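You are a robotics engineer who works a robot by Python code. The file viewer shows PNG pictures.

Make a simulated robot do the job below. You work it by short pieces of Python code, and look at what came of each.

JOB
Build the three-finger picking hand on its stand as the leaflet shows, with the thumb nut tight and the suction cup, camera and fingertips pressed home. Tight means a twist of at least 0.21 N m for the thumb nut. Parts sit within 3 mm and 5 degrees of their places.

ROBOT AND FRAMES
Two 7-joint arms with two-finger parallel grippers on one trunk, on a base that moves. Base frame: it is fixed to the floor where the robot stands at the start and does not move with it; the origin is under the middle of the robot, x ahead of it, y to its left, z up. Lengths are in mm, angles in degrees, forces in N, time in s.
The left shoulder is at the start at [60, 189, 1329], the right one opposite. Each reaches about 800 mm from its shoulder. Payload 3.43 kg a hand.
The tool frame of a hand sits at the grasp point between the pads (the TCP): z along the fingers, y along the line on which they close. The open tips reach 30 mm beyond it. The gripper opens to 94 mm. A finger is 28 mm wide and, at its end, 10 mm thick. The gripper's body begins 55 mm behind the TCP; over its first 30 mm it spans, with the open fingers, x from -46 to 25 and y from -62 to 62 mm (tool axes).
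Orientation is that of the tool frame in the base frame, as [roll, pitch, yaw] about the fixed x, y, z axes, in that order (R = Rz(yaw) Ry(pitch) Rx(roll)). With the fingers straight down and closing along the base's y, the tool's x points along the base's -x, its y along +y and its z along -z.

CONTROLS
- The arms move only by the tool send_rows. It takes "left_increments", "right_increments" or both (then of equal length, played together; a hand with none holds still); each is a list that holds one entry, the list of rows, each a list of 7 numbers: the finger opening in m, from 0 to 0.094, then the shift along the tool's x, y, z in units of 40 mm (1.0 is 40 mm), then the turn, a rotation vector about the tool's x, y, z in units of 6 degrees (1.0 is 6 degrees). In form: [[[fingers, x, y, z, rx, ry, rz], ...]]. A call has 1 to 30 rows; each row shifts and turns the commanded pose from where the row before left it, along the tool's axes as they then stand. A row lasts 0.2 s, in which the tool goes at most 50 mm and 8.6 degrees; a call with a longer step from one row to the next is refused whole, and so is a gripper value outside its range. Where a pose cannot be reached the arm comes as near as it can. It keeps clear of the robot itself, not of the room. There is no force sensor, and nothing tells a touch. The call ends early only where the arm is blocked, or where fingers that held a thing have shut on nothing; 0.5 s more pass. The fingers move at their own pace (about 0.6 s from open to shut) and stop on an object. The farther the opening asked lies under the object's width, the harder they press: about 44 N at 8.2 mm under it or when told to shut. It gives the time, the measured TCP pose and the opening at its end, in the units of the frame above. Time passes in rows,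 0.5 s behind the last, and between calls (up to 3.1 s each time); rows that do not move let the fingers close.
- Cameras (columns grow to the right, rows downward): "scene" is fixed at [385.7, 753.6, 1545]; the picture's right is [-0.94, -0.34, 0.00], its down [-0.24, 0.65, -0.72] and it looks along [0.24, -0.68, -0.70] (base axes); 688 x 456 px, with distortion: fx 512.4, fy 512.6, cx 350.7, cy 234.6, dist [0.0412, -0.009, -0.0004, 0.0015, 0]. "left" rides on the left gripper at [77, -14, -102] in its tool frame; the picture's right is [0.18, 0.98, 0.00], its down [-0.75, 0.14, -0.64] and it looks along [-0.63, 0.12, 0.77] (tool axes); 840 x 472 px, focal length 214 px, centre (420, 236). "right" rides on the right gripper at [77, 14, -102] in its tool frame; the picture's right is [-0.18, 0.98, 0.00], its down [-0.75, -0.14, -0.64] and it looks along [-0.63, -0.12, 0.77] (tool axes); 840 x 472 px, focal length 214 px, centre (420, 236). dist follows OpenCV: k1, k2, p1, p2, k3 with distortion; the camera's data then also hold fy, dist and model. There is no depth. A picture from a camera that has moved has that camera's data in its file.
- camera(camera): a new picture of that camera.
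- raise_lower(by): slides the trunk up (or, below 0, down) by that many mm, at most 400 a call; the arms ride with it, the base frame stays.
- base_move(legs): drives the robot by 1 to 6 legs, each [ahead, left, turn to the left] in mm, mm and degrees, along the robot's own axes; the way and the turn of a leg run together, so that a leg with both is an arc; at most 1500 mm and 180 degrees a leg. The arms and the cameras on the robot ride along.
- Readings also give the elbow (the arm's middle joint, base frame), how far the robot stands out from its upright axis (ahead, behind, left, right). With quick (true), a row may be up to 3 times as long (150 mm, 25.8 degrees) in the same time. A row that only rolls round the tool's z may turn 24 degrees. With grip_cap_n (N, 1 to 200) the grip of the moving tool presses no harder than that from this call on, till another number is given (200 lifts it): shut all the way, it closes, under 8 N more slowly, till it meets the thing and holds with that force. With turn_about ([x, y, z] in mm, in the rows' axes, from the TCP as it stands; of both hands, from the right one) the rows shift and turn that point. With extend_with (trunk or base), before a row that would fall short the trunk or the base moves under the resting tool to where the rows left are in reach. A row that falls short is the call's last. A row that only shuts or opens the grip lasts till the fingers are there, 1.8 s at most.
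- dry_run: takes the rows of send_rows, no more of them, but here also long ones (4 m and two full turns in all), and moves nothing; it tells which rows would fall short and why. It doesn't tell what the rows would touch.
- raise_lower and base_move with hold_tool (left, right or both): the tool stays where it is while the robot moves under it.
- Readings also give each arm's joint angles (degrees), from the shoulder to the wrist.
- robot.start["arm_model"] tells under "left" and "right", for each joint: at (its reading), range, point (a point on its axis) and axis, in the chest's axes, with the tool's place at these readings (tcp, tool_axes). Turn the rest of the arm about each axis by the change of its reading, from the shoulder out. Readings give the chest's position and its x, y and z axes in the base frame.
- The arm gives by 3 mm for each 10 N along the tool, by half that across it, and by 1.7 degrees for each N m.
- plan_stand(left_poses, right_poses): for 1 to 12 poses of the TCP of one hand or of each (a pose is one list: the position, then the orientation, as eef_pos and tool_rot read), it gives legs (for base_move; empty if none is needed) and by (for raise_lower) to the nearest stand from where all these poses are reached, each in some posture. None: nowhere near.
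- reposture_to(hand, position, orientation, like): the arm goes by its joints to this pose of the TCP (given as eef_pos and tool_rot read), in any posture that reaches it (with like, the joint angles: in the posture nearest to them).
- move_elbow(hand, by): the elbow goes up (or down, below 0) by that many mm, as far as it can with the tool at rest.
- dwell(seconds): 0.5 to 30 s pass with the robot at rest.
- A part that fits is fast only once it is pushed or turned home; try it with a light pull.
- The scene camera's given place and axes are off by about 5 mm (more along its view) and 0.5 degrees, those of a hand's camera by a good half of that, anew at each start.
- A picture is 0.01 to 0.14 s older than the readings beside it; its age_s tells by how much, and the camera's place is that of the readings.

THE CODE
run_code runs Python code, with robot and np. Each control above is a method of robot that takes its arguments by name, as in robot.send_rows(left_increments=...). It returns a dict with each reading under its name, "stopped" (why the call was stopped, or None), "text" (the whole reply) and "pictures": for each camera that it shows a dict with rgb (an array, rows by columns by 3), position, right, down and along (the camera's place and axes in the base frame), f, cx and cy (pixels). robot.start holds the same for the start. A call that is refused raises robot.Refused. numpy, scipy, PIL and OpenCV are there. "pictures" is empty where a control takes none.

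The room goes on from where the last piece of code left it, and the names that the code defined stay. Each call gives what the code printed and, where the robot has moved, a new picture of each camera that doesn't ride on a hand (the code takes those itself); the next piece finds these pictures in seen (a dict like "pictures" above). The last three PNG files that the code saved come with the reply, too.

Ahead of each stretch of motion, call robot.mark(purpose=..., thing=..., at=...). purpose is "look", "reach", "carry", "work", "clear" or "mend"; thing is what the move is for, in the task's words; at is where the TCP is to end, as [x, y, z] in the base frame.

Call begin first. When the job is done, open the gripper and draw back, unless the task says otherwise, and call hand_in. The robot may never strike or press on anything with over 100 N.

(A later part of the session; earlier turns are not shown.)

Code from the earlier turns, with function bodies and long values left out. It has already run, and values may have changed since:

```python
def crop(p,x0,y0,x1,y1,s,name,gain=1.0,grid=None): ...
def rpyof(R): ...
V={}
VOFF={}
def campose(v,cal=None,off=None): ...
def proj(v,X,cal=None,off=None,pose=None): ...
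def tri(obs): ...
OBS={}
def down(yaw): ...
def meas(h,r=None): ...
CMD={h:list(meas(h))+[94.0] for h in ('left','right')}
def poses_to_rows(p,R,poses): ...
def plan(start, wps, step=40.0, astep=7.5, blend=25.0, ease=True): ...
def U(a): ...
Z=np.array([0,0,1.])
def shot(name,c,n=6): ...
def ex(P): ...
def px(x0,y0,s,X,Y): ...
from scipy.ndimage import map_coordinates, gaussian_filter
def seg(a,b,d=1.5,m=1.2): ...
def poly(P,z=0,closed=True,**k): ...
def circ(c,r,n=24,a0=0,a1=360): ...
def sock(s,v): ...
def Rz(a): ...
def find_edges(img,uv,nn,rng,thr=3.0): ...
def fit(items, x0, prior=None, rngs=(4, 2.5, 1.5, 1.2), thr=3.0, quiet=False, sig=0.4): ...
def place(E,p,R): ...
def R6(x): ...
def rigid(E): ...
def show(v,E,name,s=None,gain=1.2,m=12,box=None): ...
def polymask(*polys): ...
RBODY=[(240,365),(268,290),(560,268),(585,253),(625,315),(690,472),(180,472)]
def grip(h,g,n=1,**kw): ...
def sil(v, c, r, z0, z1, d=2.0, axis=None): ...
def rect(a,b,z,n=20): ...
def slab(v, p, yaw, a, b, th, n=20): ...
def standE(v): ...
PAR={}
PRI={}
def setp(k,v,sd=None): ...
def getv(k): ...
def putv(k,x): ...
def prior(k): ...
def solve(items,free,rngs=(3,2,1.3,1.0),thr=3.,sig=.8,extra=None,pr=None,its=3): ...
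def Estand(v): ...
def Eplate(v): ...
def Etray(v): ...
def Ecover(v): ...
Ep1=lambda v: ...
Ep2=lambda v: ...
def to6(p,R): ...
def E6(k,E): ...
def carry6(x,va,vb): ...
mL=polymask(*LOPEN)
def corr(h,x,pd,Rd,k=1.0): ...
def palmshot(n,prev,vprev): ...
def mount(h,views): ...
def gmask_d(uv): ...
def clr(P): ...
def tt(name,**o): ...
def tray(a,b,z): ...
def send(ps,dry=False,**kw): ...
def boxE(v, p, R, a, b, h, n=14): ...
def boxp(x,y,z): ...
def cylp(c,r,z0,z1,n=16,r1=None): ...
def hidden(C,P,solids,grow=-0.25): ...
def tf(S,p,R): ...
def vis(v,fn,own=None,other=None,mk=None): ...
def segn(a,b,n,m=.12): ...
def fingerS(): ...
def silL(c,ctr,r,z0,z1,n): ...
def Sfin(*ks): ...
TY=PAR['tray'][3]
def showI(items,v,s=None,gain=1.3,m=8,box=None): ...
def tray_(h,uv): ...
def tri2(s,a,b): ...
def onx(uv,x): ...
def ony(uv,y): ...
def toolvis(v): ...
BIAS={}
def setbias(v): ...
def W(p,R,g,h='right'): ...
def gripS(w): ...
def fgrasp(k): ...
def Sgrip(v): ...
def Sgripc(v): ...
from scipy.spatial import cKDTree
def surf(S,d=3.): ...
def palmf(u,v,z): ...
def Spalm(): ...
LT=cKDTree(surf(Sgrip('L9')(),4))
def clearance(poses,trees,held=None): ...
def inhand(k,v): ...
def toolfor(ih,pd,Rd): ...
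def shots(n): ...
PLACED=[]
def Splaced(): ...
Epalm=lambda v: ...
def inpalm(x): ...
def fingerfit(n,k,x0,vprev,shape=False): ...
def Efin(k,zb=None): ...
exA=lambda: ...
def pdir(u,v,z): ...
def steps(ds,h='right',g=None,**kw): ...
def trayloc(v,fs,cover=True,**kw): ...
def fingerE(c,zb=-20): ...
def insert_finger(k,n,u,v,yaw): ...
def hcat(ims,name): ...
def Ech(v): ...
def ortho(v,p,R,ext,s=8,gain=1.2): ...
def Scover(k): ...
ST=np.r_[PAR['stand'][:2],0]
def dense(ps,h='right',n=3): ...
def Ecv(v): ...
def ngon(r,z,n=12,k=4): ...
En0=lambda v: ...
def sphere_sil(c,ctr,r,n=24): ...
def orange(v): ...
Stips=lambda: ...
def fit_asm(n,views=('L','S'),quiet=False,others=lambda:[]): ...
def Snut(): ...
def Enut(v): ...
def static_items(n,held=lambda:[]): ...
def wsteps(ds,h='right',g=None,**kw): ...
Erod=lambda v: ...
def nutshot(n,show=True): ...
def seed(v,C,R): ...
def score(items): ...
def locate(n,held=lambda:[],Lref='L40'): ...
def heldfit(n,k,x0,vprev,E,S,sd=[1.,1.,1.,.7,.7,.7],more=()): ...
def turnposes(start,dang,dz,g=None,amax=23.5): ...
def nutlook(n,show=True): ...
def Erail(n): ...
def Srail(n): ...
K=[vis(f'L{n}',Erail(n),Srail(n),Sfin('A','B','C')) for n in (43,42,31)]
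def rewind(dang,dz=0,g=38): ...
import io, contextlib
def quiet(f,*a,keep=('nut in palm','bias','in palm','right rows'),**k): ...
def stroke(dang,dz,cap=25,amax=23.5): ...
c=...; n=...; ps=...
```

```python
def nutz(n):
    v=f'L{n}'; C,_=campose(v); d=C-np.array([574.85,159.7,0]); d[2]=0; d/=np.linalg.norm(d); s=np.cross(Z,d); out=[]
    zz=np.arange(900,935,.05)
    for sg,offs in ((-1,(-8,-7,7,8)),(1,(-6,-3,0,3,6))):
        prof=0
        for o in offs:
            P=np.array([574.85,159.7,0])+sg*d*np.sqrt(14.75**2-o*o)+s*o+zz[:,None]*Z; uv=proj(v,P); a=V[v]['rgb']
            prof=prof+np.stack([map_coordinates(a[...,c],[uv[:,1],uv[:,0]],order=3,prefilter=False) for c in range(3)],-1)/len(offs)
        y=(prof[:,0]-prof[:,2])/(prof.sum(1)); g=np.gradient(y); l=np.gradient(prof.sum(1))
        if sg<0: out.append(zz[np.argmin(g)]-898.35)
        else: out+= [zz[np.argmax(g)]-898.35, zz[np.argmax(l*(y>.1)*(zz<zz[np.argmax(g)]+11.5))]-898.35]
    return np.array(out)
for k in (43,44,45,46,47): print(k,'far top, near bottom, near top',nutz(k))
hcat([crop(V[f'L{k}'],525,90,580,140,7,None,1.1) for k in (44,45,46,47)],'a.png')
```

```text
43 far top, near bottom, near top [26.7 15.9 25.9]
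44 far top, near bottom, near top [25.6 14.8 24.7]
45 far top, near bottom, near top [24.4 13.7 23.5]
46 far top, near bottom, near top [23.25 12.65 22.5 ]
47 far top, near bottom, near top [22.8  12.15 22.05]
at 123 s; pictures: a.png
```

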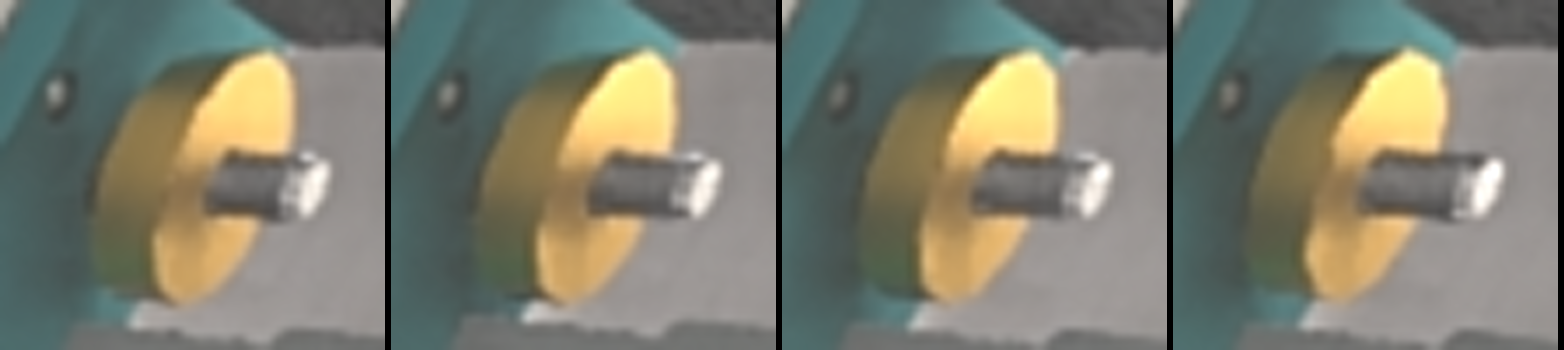

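```python
c=CMD['right']
p=c[0]+np.array([.1,-.7,-1.1])
send({'right':[(p,c[1],36),(p,c[1],0)]},grip_cap_n=25)
quiet(nutlook,48,False)
send({'right':[turnposes(CMD['right'],-a,0)[-1] for a in (2,4,6)]})
quiet(nutlook,49,False)
grip('right',38)
quiet(nutlook,50,False)
def relpose(va,vb,n):
    # pose change of the right camera between two near views, from the fixed scene alone
    out=[]
    for v in (va,vb):
        PRI['v:'+v]=(VOFF[v].copy(),np.array([3,3,3,1,1,1.]))
        I=[i for i in static_items(int(v[1:]),Snut) if i[0]==v]
        quiet(solve,I,['v:'+v],rngs=(1.5,1,1),its=3,keep=('zzz',)); out.append(rpyof(toolvis(v)[1]))
    return out
print(relpose('R48','R49',0),relpose('R49','R50',0))
for k in (48,49,50): print(k,V[f'R{k}']['read']['right_joint angles'],nutz(k))
hcat([ortho(f'R{k}',PAR['N'][:3],np.eye(3),(19,19),12,1.6) for k in (47,48,49,50)],'a.png')
```

```text
right rows 2 t 124.5 pos [575.6 160.3 943.9] rot [179.8, 0.0, 25.3] w 28.6 | meas-cmd [-0.79  0.29  0.49] [-0.18 -0.08  0.3 ] stopped None chest [252.9, 103.0, 1331.4]
bias [-1.03  0.64  1.69] [-0.28 -0.06  0.15]
nut in palm [  0.22  -0.34  22.05   0.02   0.02 141.71] in hand [-0.83  0.44 24.7 ] tcp over palm 46.742170413501526
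right rows 3 t 125.4 pos [575.  160.2 944. ] rot [179.9, 0.2, 19.7] w 29.1 | meas-cmd [-1.48  0.34  0.59] [-0.16  0.16  0.7 ] stopped None chest [252.2, 102.9, 1331.3]
bias [-1.8   0.28  2.07] [-0.21  0.17  0.69]
nut in palm [  0.13  -0.31  22.05  -0.03  -0.01 141.21] in hand [ 0.1   0.35 25.06] tcp over palm 47.105748376809174
right rows 1 t 126.0 pos [576.5 159.8 945.1] rot [179.8, 0.4, 19.1] w 37.8 | meas-cmd [ 0.02 -0.06  1.69] [-0.32  0.31  0.1 ] stopped None chest [252.7, 102.3, 1331.4]
bias [-1.43 -0.28  1.64] [-0.38  0.31  0.13]
nut in palm [  0.28  -0.37  22.01  -0.01   0.09 142.3 ] in hand [ 0.14 -0.45 24.69] tcp over palm 46.69909669510798
[array([179.86,   0.17,  24.97]), array([179.83,   0.3 ,  19.78])] [array([179.82,   0.3 ,  19.79]), array([179.85,   0.41,  19.12])]
48 [-43.2, 52.8, 30.5, 88.3, -1.3, 8.5, -160.7] [22.7  12.15 22.  ]
49 [-43.1, 52.7, 30.6, 88.2, -0.7, 8.6, -155.9] [22.45 12.15 22.1 ]
50 [-43.1, 52.8, 30.6, 88.2, -0.5, 8.8, -155.6] [22.65 12.1  21.9 ]
at 126 s; pictures: scene, a.png
```

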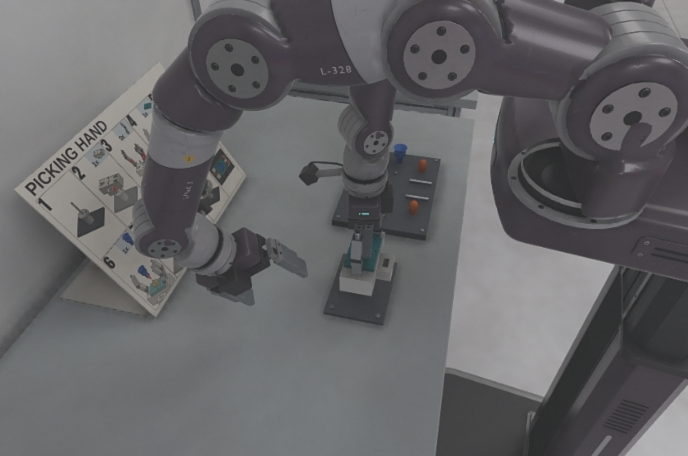

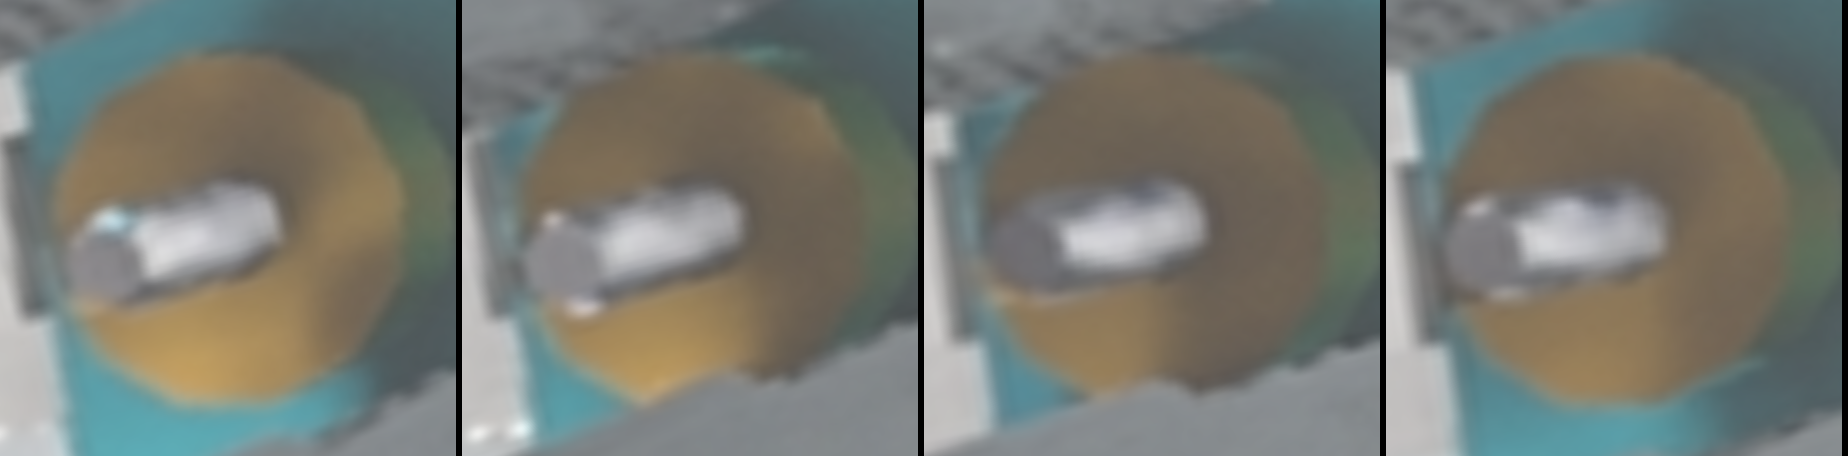

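```python
NH=10.; PLACED.append(Snut)
# cup frame: origin at the rim's centre.  rim r, ring1 r,z, ring2 r,z, stem r, bottom z
setp('cs',[15.5,13,-14,12,-22,8,-41.5],[2,2,4,2,4,1.5,2])
def ScupL():
    r,r1,z1,r2,z2,rs,zb=PAR['cs']
    return [cylp((0,0),9,-9,0,24,r),cylp((0,0),r1,z1-.5,z1+.5,24),cylp((0,0),r2,z2-.5,z2+.5,24),cylp((0,0),rs,zb,-8,24)]
def Scup(): return tf(ScupL(),PAR['U'][:3],R6(PAR['U']))
def Ecup(v):
    r,r1,z1,r2,z2,rs,zb=PAR['cs']; x=PAR['U']; R=R6(x); c=R.T@(campose(v)[0]-x[:3]); a=np.degrees(np.arctan2(c[1],c[0]))
    return place(np.vstack([circ((0,0,0),r,40),circ((0,0,z1),r1,16,a-110,a+124),circ((0,0,z2),r2,16,a-110,a+124),circ((0,0,zb),rs,14,a-80,a+92),silL(c,(0,0),rs,zb+1,z2-5,8)]),x[:3],R)
setp('U',[*tri(OBS['cup'])[0],0,0,0],[3,3,3,.3,.3,.01])
K=[vis(v,Ecup,Scup) for v in ('R9','R10','R22','R27','R33','L1','S0')]
solve(K,['U','cs'],rngs=(4,2.5,1.5,1),its=2)
hcat([showI(K,v,7) for v in ('R10','R27','R33')],'a.png')
# camera part: origin at the top's centre, x across the short side
setp('ks',[10,20,26],[2,2,2])
def Scam(): a,b,h=PAR['ks']; return tf([boxp((-a,a),(-b,b),(-h,0))],PAR['K'][:3],R6(PAR['K']))
def Ecam(v):
    a,b,h=PAR['ks']; x=PAR['K']
    return place(np.vstack([rect(a,b,0,10),rect(a,b,-h,10)]+[segn((s*a,t*b,0),(s*a,t*b,-h),10) for s in (1,-1) for t in (1,-1)]),x[:3],R6(x))
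setp('K',[*tri(OBS['camtop'])[0],0,0,TY],[3,3,3,.3,.3,3])
K=[vis(v,Ecam,Scam) for v in ('R9','R10','R16','R22','R27','R33','L1')]
solve(K,['K','ks'],rngs=(4,2.5,1.5,1),its=2)
hcat([showI(K,v,6,1.6) for v in ('R10','R27','R33')],'b.png')
```

```text
U [ 616.37 -227.51  860.32   -0.13    0.08    0.  ] sd [0.06 0.14 0.13 0.22 0.14 0.01]
cs [ 15.89  13.87 -11.9   12.95 -19.81   7.83 -40.92] sd [0.05 0.1  0.21 0.12 0.25 0.08 0.27]
R9:72/0.10 R10:85/0.17 R22:57/0.16 R27:75/0.11 R33:89/0.52 L1:89/0.23 S0:90/0.12
scaled 0.9521484375
K [ 680.5  -219.43  845.     -0.05    0.01    7.  ] sd [0.1  0.18 0.19 0.25 0.21 0.2 ]
ks [10.55 19.21 24.45] sd [0.05 0.12 0.22]
R9:71/0.11 R10:73/0.15 R16:70/0.20 R22:64/0.24 R27:62/0.25 R33:74/0.27 L1:82/0.19
at 126 s; pictures: a.png, b.png
```

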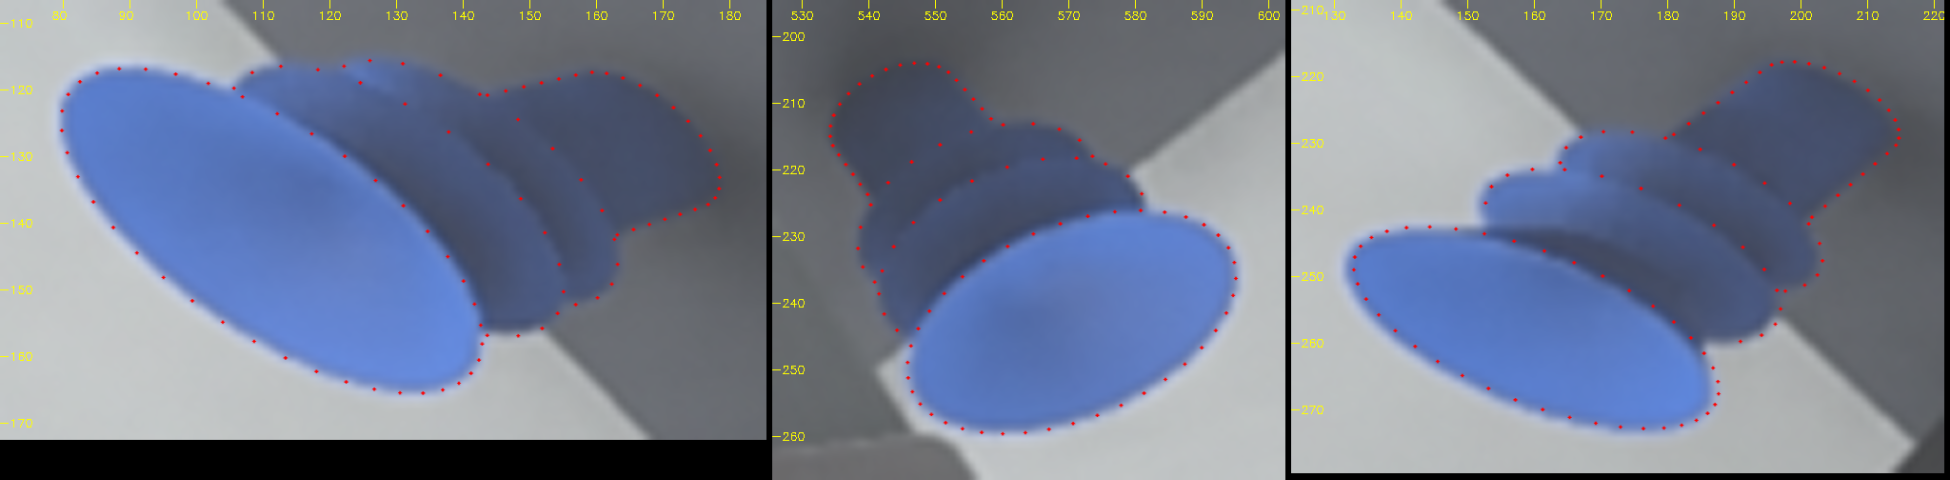

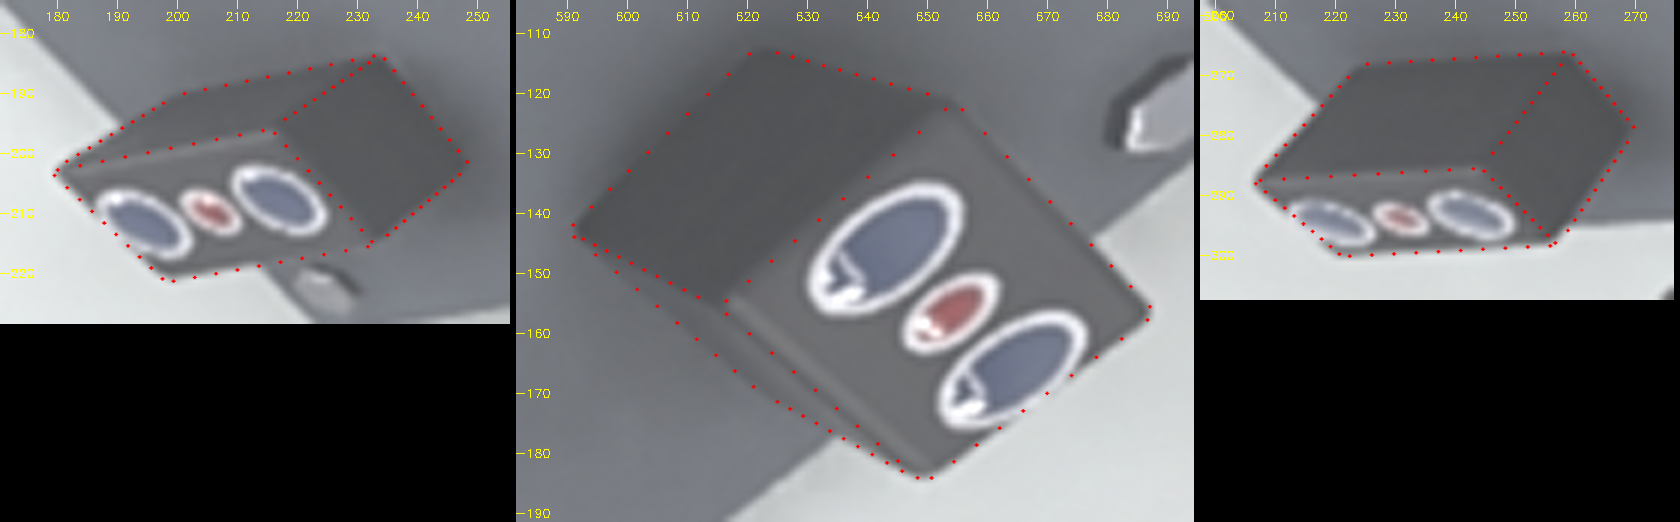

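```python
c=CMD['right']; BIAS['right']=(np.array([-.6,.3,2.0]),np.eye(3))
U0=PAR['U'].copy(); g=np.r_[U0[:2],867.5]; Rg=down(300)
ps=plan(c,[(c[0]+Z*45,c[1],38),W(ST+Z*1054,down(370),38),W([582,60,1048],down(345),44),W(g+Z*55,Rg,48),W(g,Rg,48)],blend=24,astep=8.2)
clearance(dense(ps,n=2),{'F':cKDTree(surf(Sfin('A','B','C')())),'tips':cKDTree(surf(Stips()+Scam())),'left':LT})
robot.mark(purpose='reach',thing='suction cup',at=g.tolist())
send({'right':ps})
shots(51)
def trayfit(v,extra):
    I=[vis(v,Etray,None,lambda:Sgripc(v)()+Stips()+Scam()+Scup(),polymask(RBODY))]+[vis(v,E,S,Sgripc(v),polymask(RBODY)) for E,S in extra]
    solve(I,['v:'+v],rngs=(4,2.5,1.5,1),its=2); setbias(v); return I
trayfit('R51',[(Ecup,Scup),(Ecam,Scam)]); print(Rg.T@(toolvis('R51')[0]-g),rpyof(toolvis('R51')[1]))
crop(V['R51'],0,0,840,472,2,'right.png',1.3); crop(V['L51'],440,0,840,260,4,'left.png',1.1)
quiet(fit_asm,51,('L','S'),keep=('A ','B ','C ','CV','palm'));
```

```text
F [  8  11  10  10  15  18  15  21  19  20  20  17  16  24  37  52  67  83  99 116 134 152 168 185 202 219 236 253 263 273 273 274 274 274]
tips [192 195 201 209 220 233 236 239 227 217 206 197 185 175 163 152 142 133 126 117 109 101  94  92  87  75  64  55  44  36  26  19  17  17]
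left [ 86  86  88  89  90  96 104 114 126 138 151 165 179 194 207 221 236 252 268 284 300 315 331 347 364 382 400 418 430 443 444 444 444 444]
right rows 17 t 130.5 pos [ 616.5 -228.1  865.5] rot [180.0, 0.0, -59.8] w 46.8 | meas-cmd [-0.47 -0.29  0.  ] [-0.   0.   0.2] stopped None chest [253.1, 100.5, 1335.0]
v:R51 [-1.11 -0.76  0.37  0.07 -0.02 -0.01] sd [0.19 0.2  0.21 0.07 0.06 0.07]
R51:58/0.59 R51:65/0.21 R51:38/0.27
bias [-0.21  0.91  1.73] [-0.06  0.06  0.17]
[-0.33 -0.64  0.27] [179.92  -0.02 -59.83]
palm [574.49 159.56 898.32  97.36] sd [0.16 0.17 0.12 0.21]
A [48.03 -0.07  0.26 -0.27 -2.65 -0.28] peg top [ 52.59   0.36 101.64]
B [-47.99  14.47   0.11  -0.06   2.63 179.99] peg top [-52.59  14.58 101.49]
C [ -48.04  -15.5     0.18   -0.06    2.3  -179.75] peg top [-53.23 -15.43 101.53]
CV [ 0.32  0.19  7.71 -0.19 -0.1  -0.39]
at 131 s; pictures: scene, right.png, left.png
```

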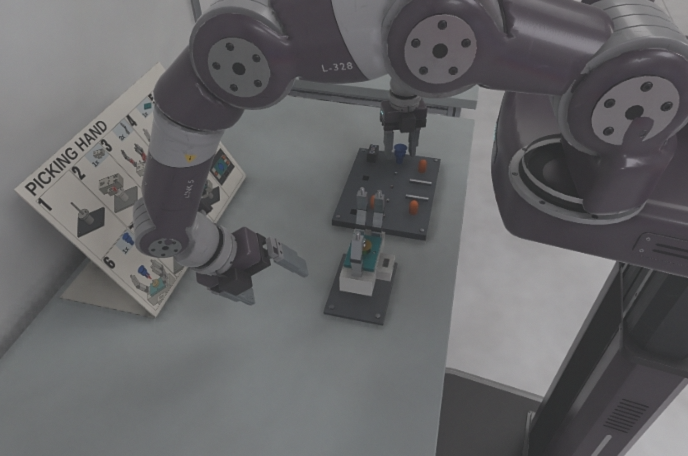

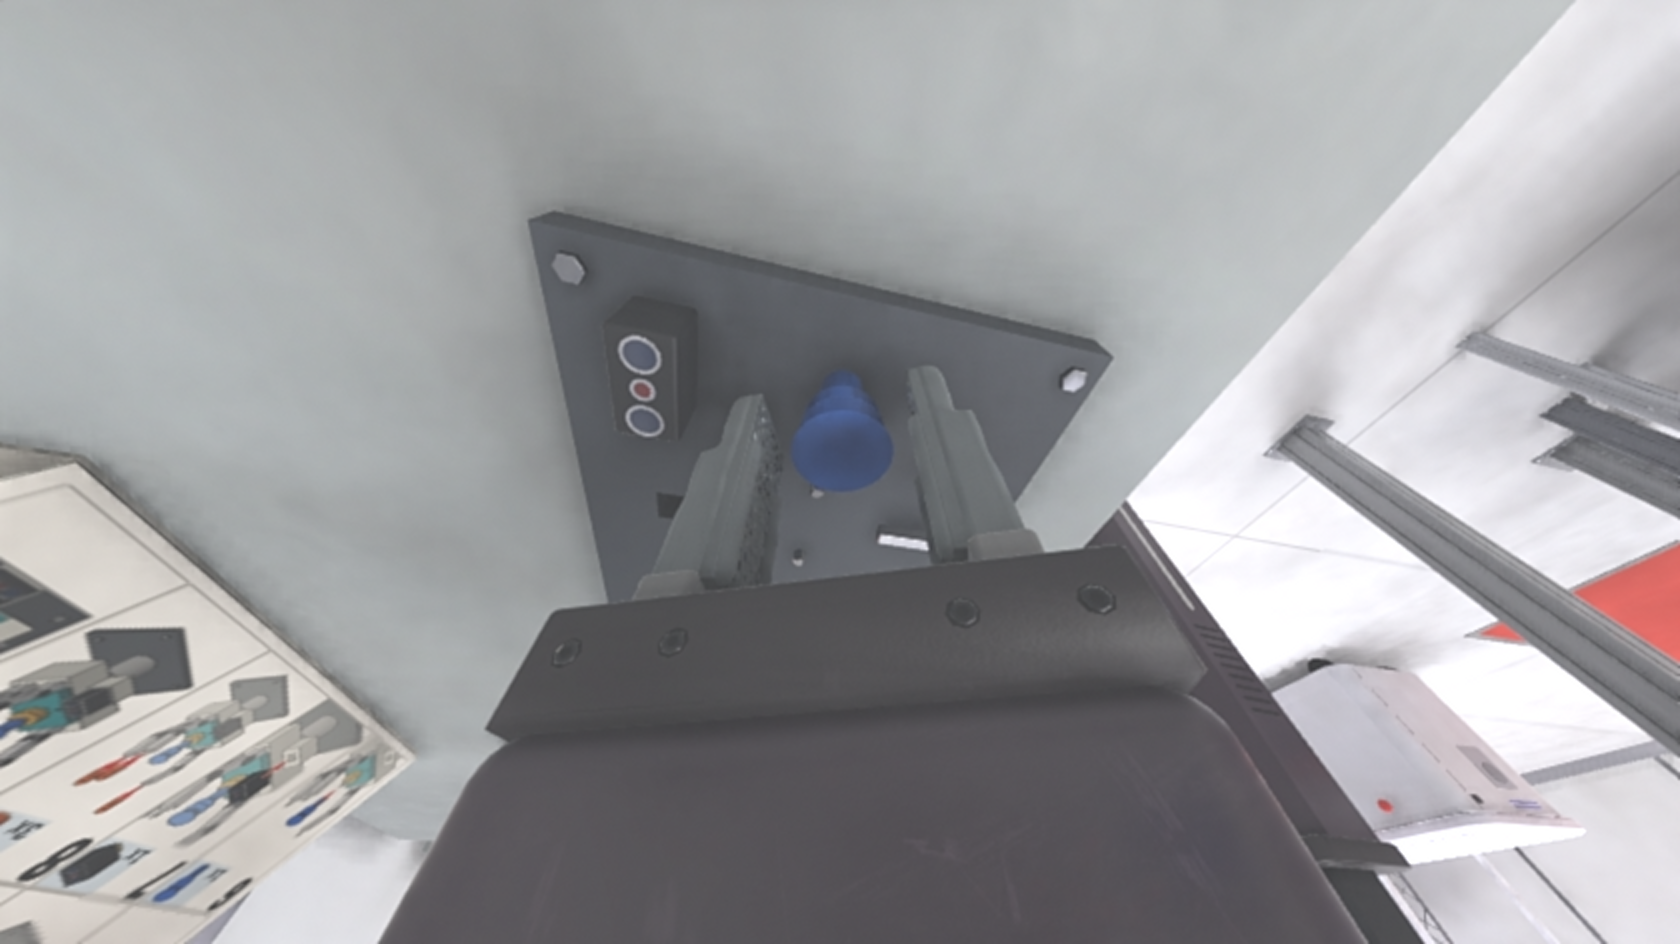

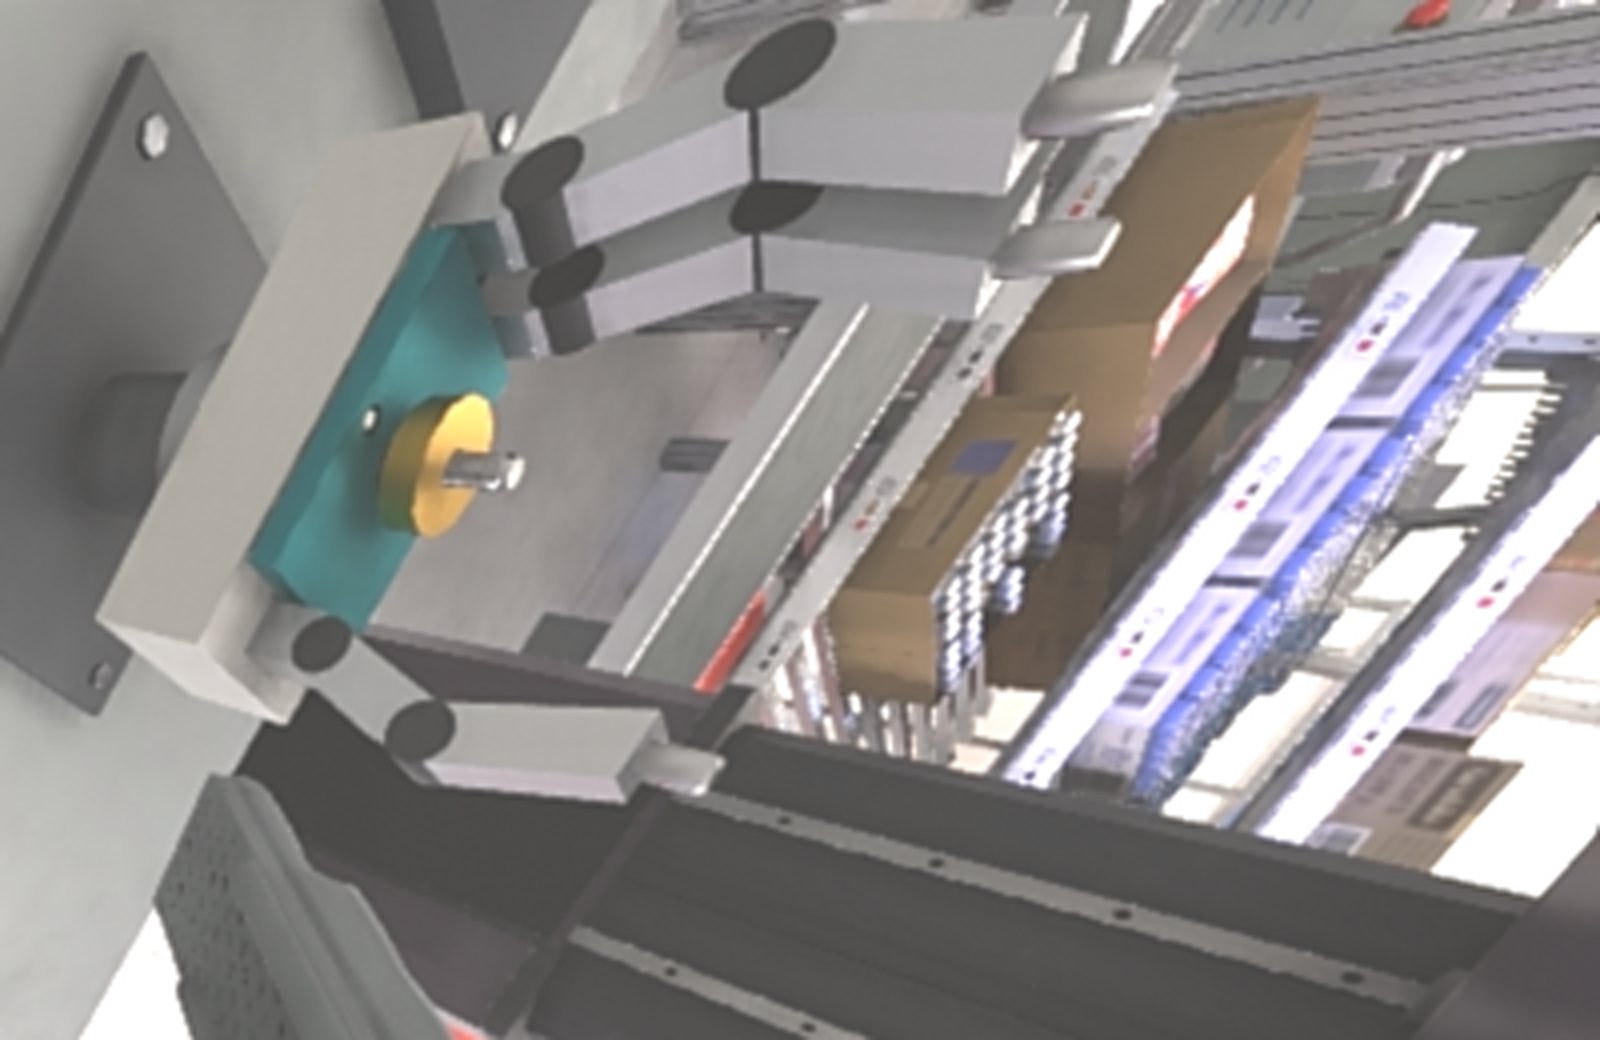

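```python
grip('right',0,grip_cap_n=200)
shot('R52','right'); seed('R52',*campose('R51'))
trayfit('R52',[(Ecam,Scam)])
setp('U',U0,[1.5,1.5,1,3,3,.01]); K=[vis('R52',Ecup,Scup,Sgripc('R52'))]; solve(K,['U'],rngs=(3,2,1.3,1))
ih=inhand('U','R52'); print(ih[0],rpyof(ih[1]))
hcat([crop(V['R51'],380,175,460,255,8,None,1.5),showI(K,'R52',8,1.5,box=(380,175,460,255))],'a.png')
```

```text
right rows 1 t 131.6 pos [ 617.  -228.2  865.7] rot [179.9, 0.1, -59.8] w 29.1 | meas-cmd [ 0.03 -0.39  0.2 ] [0.04 0.14 0.2 ] stopped None chest [253.1, 100.5, 1335.0]
v:R52 [ 0.69 -0.92  0.23  0.06  0.03 -0.03] sd [0.25 0.25 0.2  0.07 0.06 0.06]
R52:62/0.11 R52:33/0.42
bias [0.16 0.24 1.75] [0.14 0.19 0.17]
U [ 616.61 -227.96  860.34   -0.23    0.71    0.  ] sd [0.25 0.4  0.62 0.5  0.61 0.01]
R52:41/0.10
[0.1  0.63 6.9 ] [179.64  -0.52 -59.83]
at 132 s; pictures: scene, a.png
```

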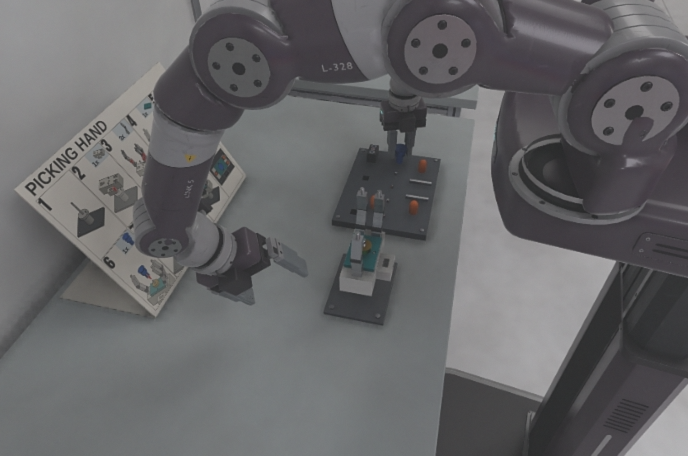

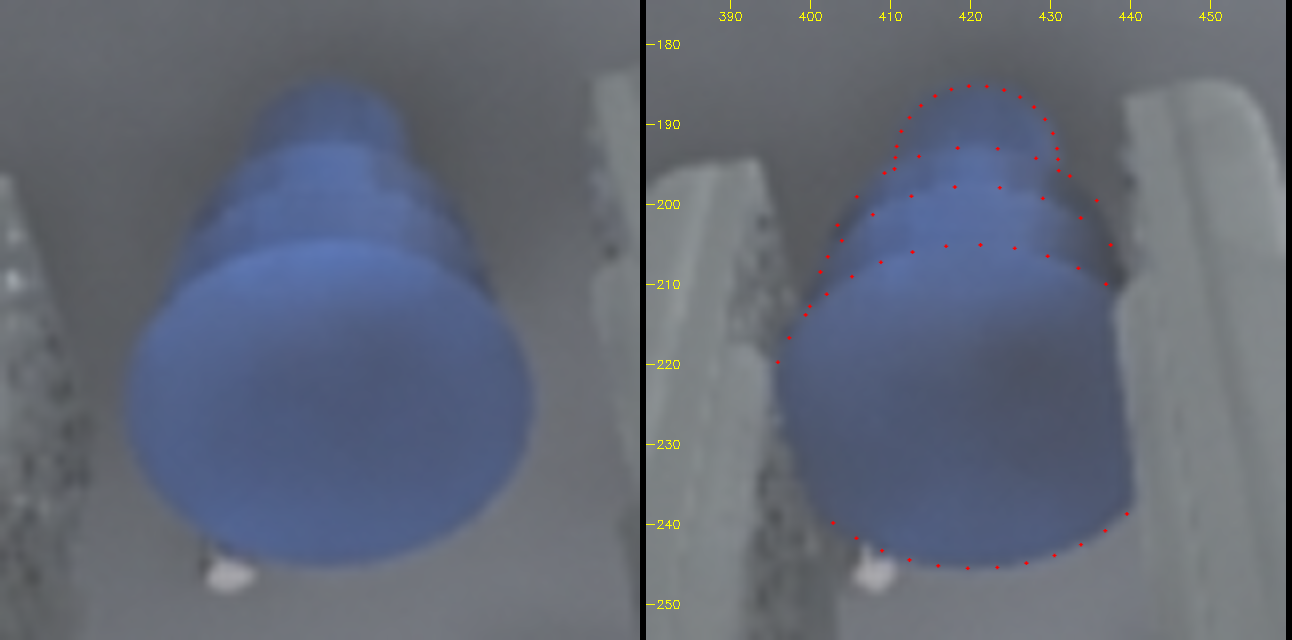

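```python
RODXY=np.array([574.85,159.72,0])
BIAS['right']=(np.array([-.9,1.2,2.2]),BIAS['right'][1])
Rt=down(300); pt=RODXY+Z*979.3-Rt@ih[0]; c=CMD['right']
ps=plan(c,[(c[0]+Z*45,c[1],0),W([585,50,1062],Rt,0),W(pt+Z*84,Rt,0),W(pt+Z*5,Rt,0)],blend=24)+[W(pt,Rt,0)]
clearance(dense(ps,n=2),{'F':cKDTree(surf(Sfin('A','B','C')())),'left':LT},(tf(ScupL(),*ih),29))
robot.mark(purpose='carry',thing='suction cup',at=pt.tolist())
send({'right':ps})
shots(53)
I,J=quiet(heldfit,53,'U',PAR['U'].copy(),'R52',Ecup,Scup,[1,1,1,3,3,.01],keep=('U ','pred','bias','L53','palm'))
def cupoff():
    x=PAR['U']; b=x[:3]+R6(x)[:,2]*PAR['cs'][6]; print('cup mouth off rod',b-RODXY,'tilt',x[3:5]); return b
cupoff(); print(inhand('U','R53')[0])
hcat([showI(J,'L53',8,1.2,25),showI(J,'R53',8,1.4,20)],'a.png')
```

```text
F [274 274 272 271 258 245 230 216 201 187 173 159 146 131 116 101  87  72  58  46  35  24  17  18  25  38  29  26  23  24  22  21  21  21]
left [444 444 443 441 427 413 397 381 366 350 336 321 308 294 279 265 251 237 222 209 193 178 163 148 133 119 110 100  95  91  91  90  90  90]
right rows 17 t 136.1 pos [576.  160.8 984.4] rot [180.0, -0.3, -59.8] w 29.1 | meas-cmd [-0.24  1.88  0.4 ] [-0.12  0.04  0.37] stopped None chest [252.8, 102.0, 1335.3]
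L53:60/0.14 L53:87/0.05 L53:90/0.23
pred [  0.67   0.28  80.33   0.46   0.57 -97.49]
U [574.11 160.43 978.42  -0.77  -0.03  -0.13] sd [0.25 0.24 0.23 0.37 0.43 0.01]
palm [574.35 159.53 898.37  97.48] sd [0.19 0.17 0.13 0.29]
L53:60/0.09 L53:87/0.05 L53:85/0.21 R53:26/0.10 R53:67/0.10 R53:26/0.26 L53:24/0.10 R53:57/0.13
bias [-1.69  1.7   1.53] [-0.13  0.05  0.21]
cup mouth off rod [ -0.72   0.16 937.5 ] tilt [-0.77 -0.03]
[-0.09  0.48  7.11]
at 136 s; pictures: scene, a.png
```

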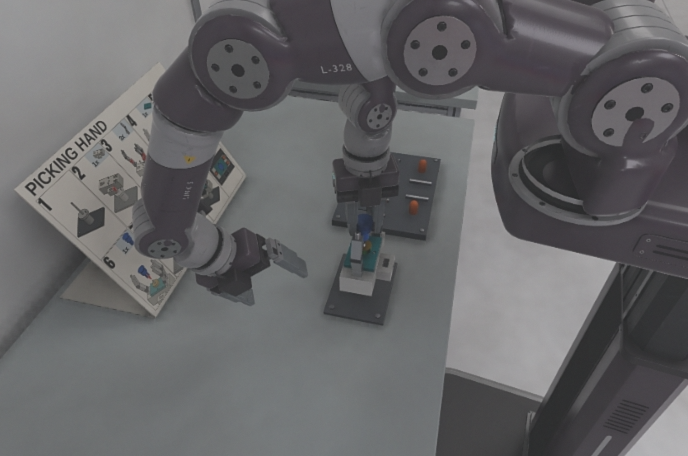

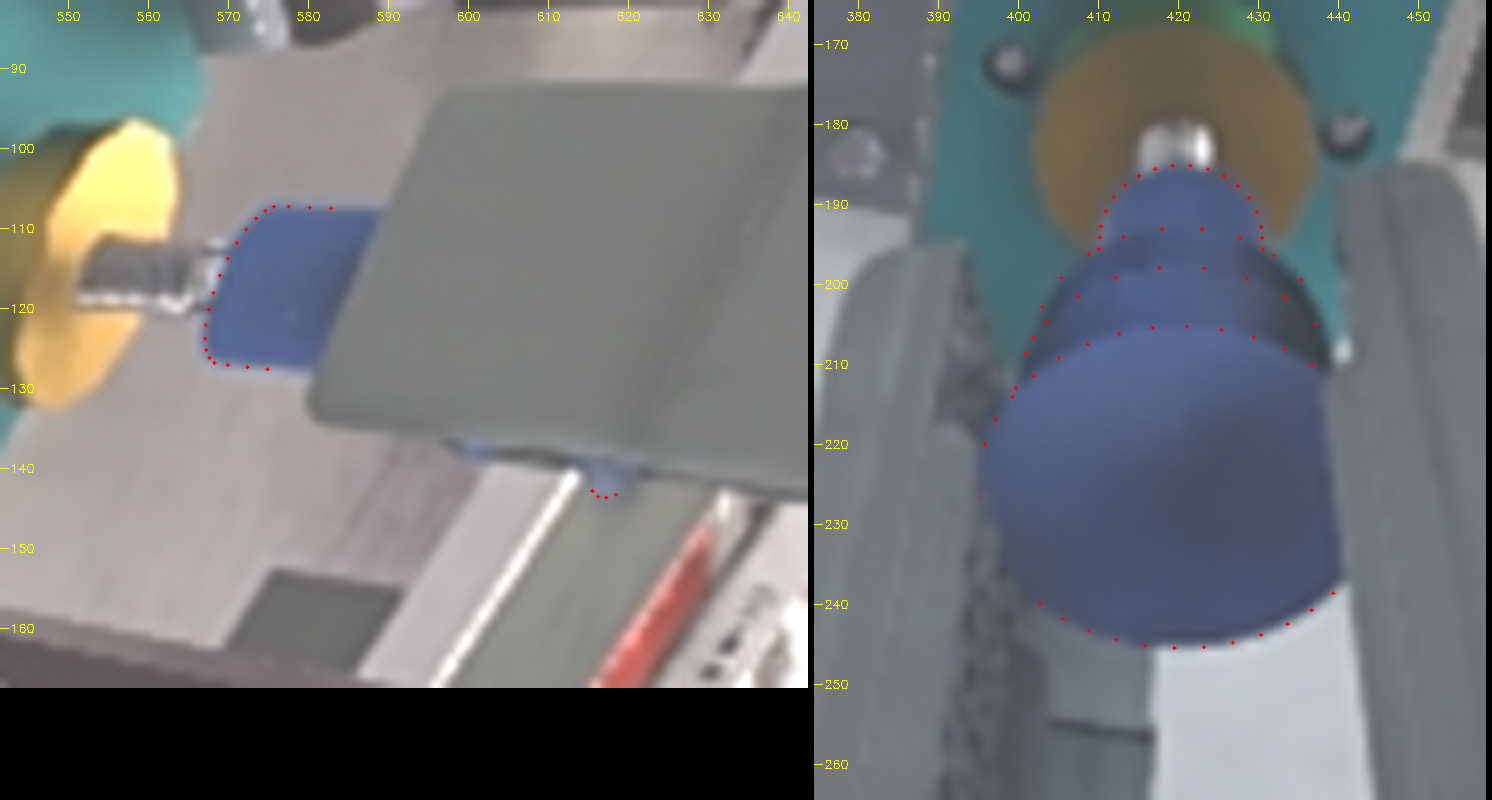

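```python
def cupshot(n):
    shots(n)
    I,J=quiet(heldfit,n,'U',PAR['U'].copy(),f'R{n-1}',Ecup,Scup,[1,1,1.5,3,3,.01],keep=('U ','bias'))
    b=cupoff(); print('in hand',inhand('U',f'R{n}')[0],'cmd z',CMD['right'][0][2])
    hcat([showI(J,f'L{n}',8,1.2,box=(530,85,630,155)),showI(J,f'R{n}',8,1.4,box=(380,165,460,255))],'a.png'); return b
wsteps([(.55,-.3,-1),(.55,-.3,-3),(.55,-.3,-6)])
b=cupshot(54)
```

```text
right rows 3 t 137.2 pos [575.8 158.3 978.1] rot [180.0, -0.3, -59.8] w 29.1 | meas-cmd [-0.99 -0.32  0.1 ] [-0.12  0.04  0.37] stopped None chest [252.8, 102.1, 1335.3]
U [575.15 159.95 972.07  -0.9    0.01  -0.07] sd [0.25 0.26 0.28 0.4  0.42 0.01]
bias [-1.18  1.56  1.17] [-0.19  0.09  0.27]
cup mouth off rod [  0.29  -0.42 931.15] tilt [-0.9   0.01]
in hand [-0.07  0.51  7.1 ] cmd z 978.0043577098512
at 137 s; pictures: scene, a.png
```

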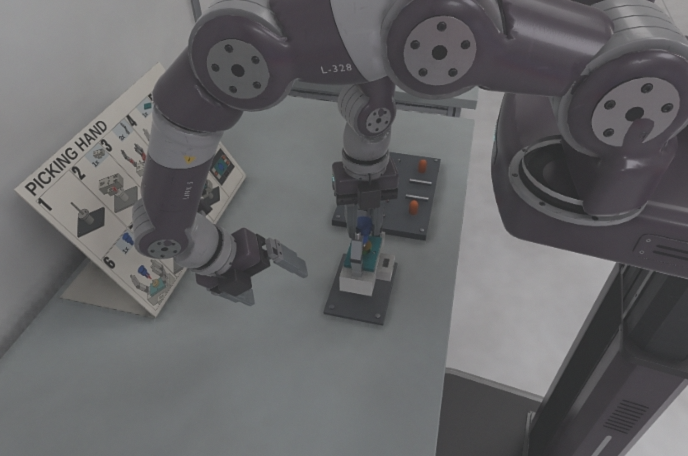

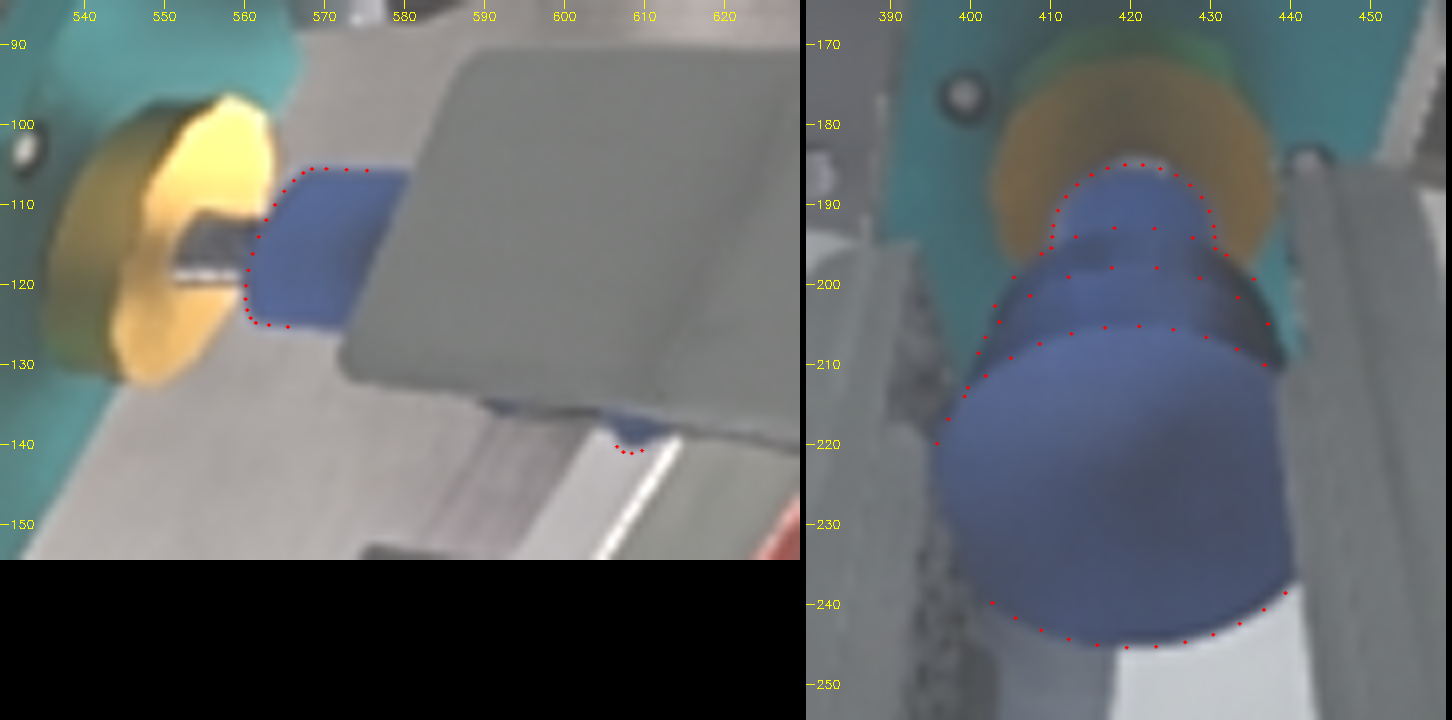

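```python
robot.mark(purpose='work',thing='suction cup',at=(CMD['right'][0]-Z*8).tolist())
wsteps([(-.1,0,-2),(-.1,0,-4),(-.1,0,-6),(-.1,0,-8)])
b=cupshot(55)
```

```text
right rows 4 t 138.1 pos [576.4 159.9 973.9] rot [-179.9, -0.3, -59.9] w 29.1 | meas-cmd [-0.29  1.28  3.9 ] [-0.07 -0.05  0.27] stopped None chest [251.6, 101.5, 1335.5]
U [575.26 159.96 967.93  -0.49  -0.08  -0.19] sd [0.25 0.24 0.25 0.36 0.41 0.01]
bias [-0.96  1.53  5.07] [-0.06  0.01  0.15]
cup mouth off rod [  0.47  -0.11 927.01] tilt [-0.49 -0.08]
in hand [-0.1   0.51  7.14] cmd z 970.0043577098512
at 138 s; pictures: scene, a.png
```

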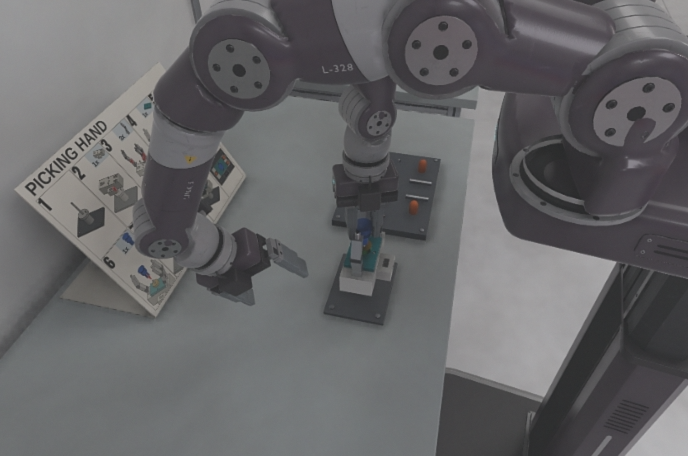

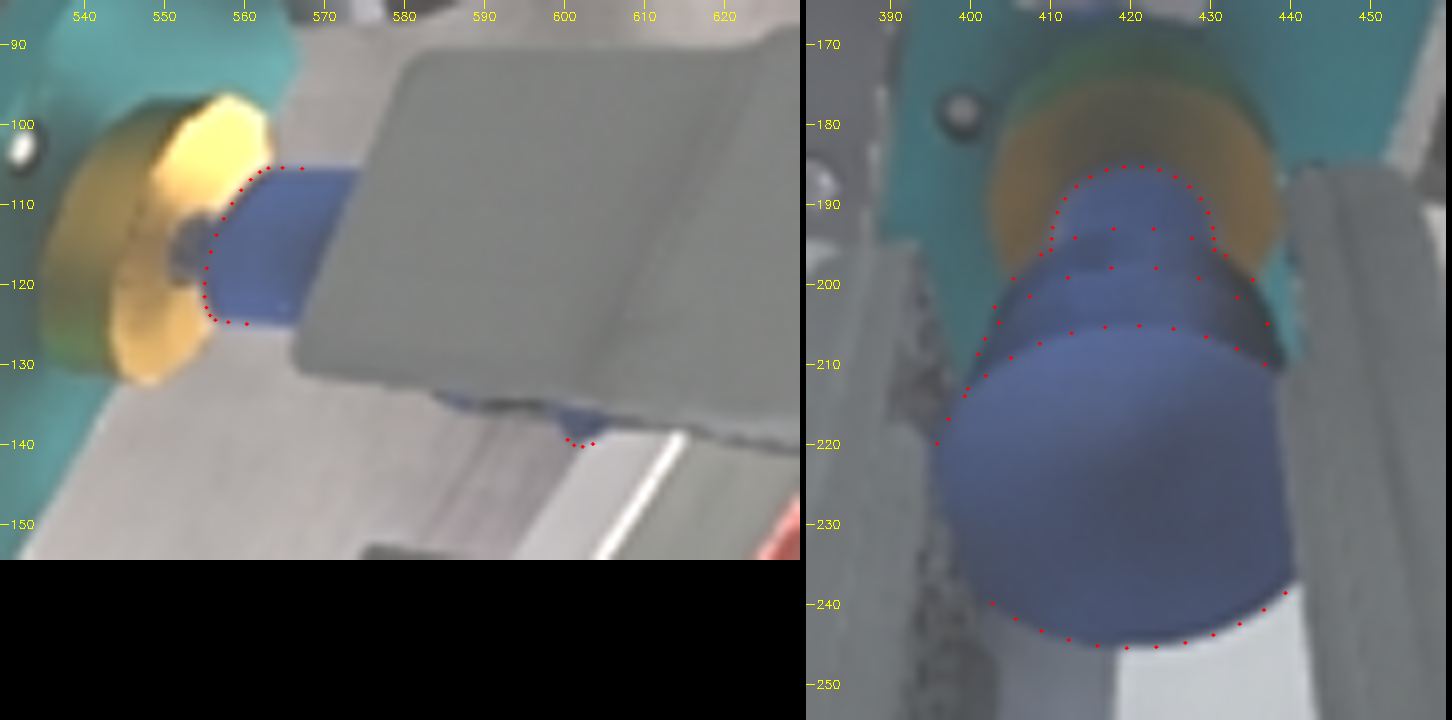

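```python
wsteps([(-.1,0,-1.7),(-.2,0,-3.4),(-.2,0,-5)])
b=cupshot(56)
```

```text
right rows 3 t 138.9 pos [575.8 158.1 973.5] rot [-179.7, -0.3, -59.9] w 29.1 | meas-cmd [-0.69 -0.52  8.5 ] [ 0.03 -0.22  0.27] stopped None chest [250.1, 101.7, 1336.2]
U [574.68 159.96 966.97  -0.06  -0.42  -0.08] sd [0.25 0.24 0.26 0.36 0.42 0.01]
bias [-1.29  1.52  9.1 ] [ 0.12 -0.19  0.25]
cup mouth off rod [  0.13   0.19 926.05] tilt [-0.06 -0.42]
in hand [-0.13  0.58  7.13] cmd z 965.0043577098512
at 139 s; pictures: scene, a.png
```

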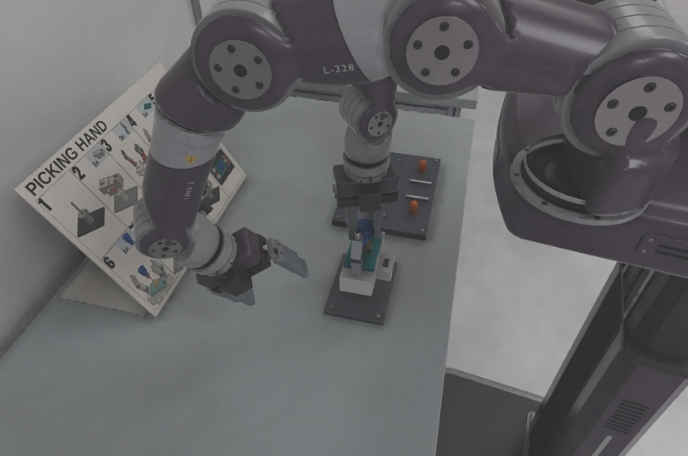

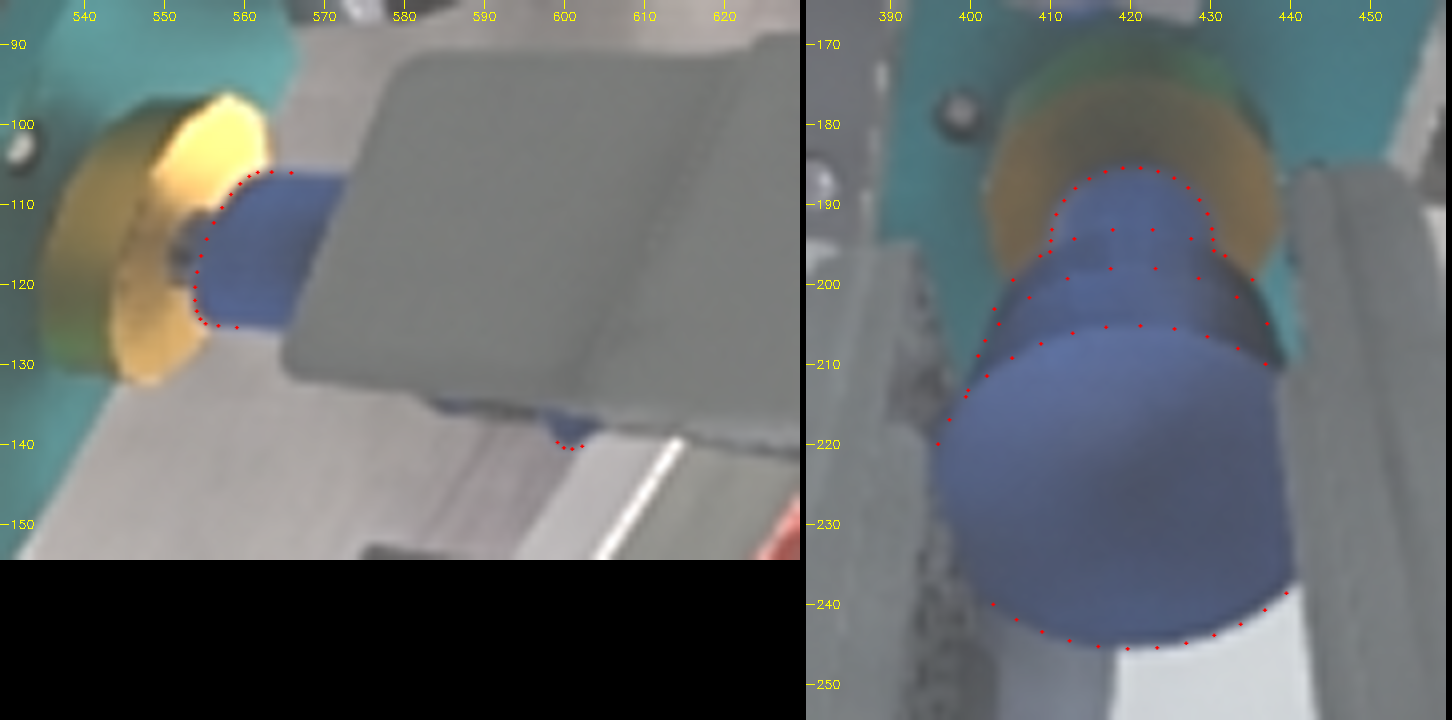

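```python
wsteps([(0,0,-2),(0,0,-4)])
b=cupshot(57)
```

```text
right rows 2 t 139.5 pos [575.8 158.1 973.5] rot [-179.7, -0.3, -59.9] w 29.1 | meas-cmd [-0.69 -0.52 12.5 ] [ 0.03 -0.22  0.27] stopped None chest [249.3, 99.7, 1335.0]
U [574.64 159.97 966.96  -0.1   -0.42  -0.08] sd [0.25 0.23 0.25 0.35 0.41 0.01]
bias [-1.35  1.51 13.09] [ 0.13 -0.2   0.24]
cup mouth off rod [  0.09   0.18 926.04] tilt [-0.1  -0.42]
in hand [-0.14  0.56  7.13] cmd z 961.0043577098512
at 140 s; pictures: scene, a.png
```

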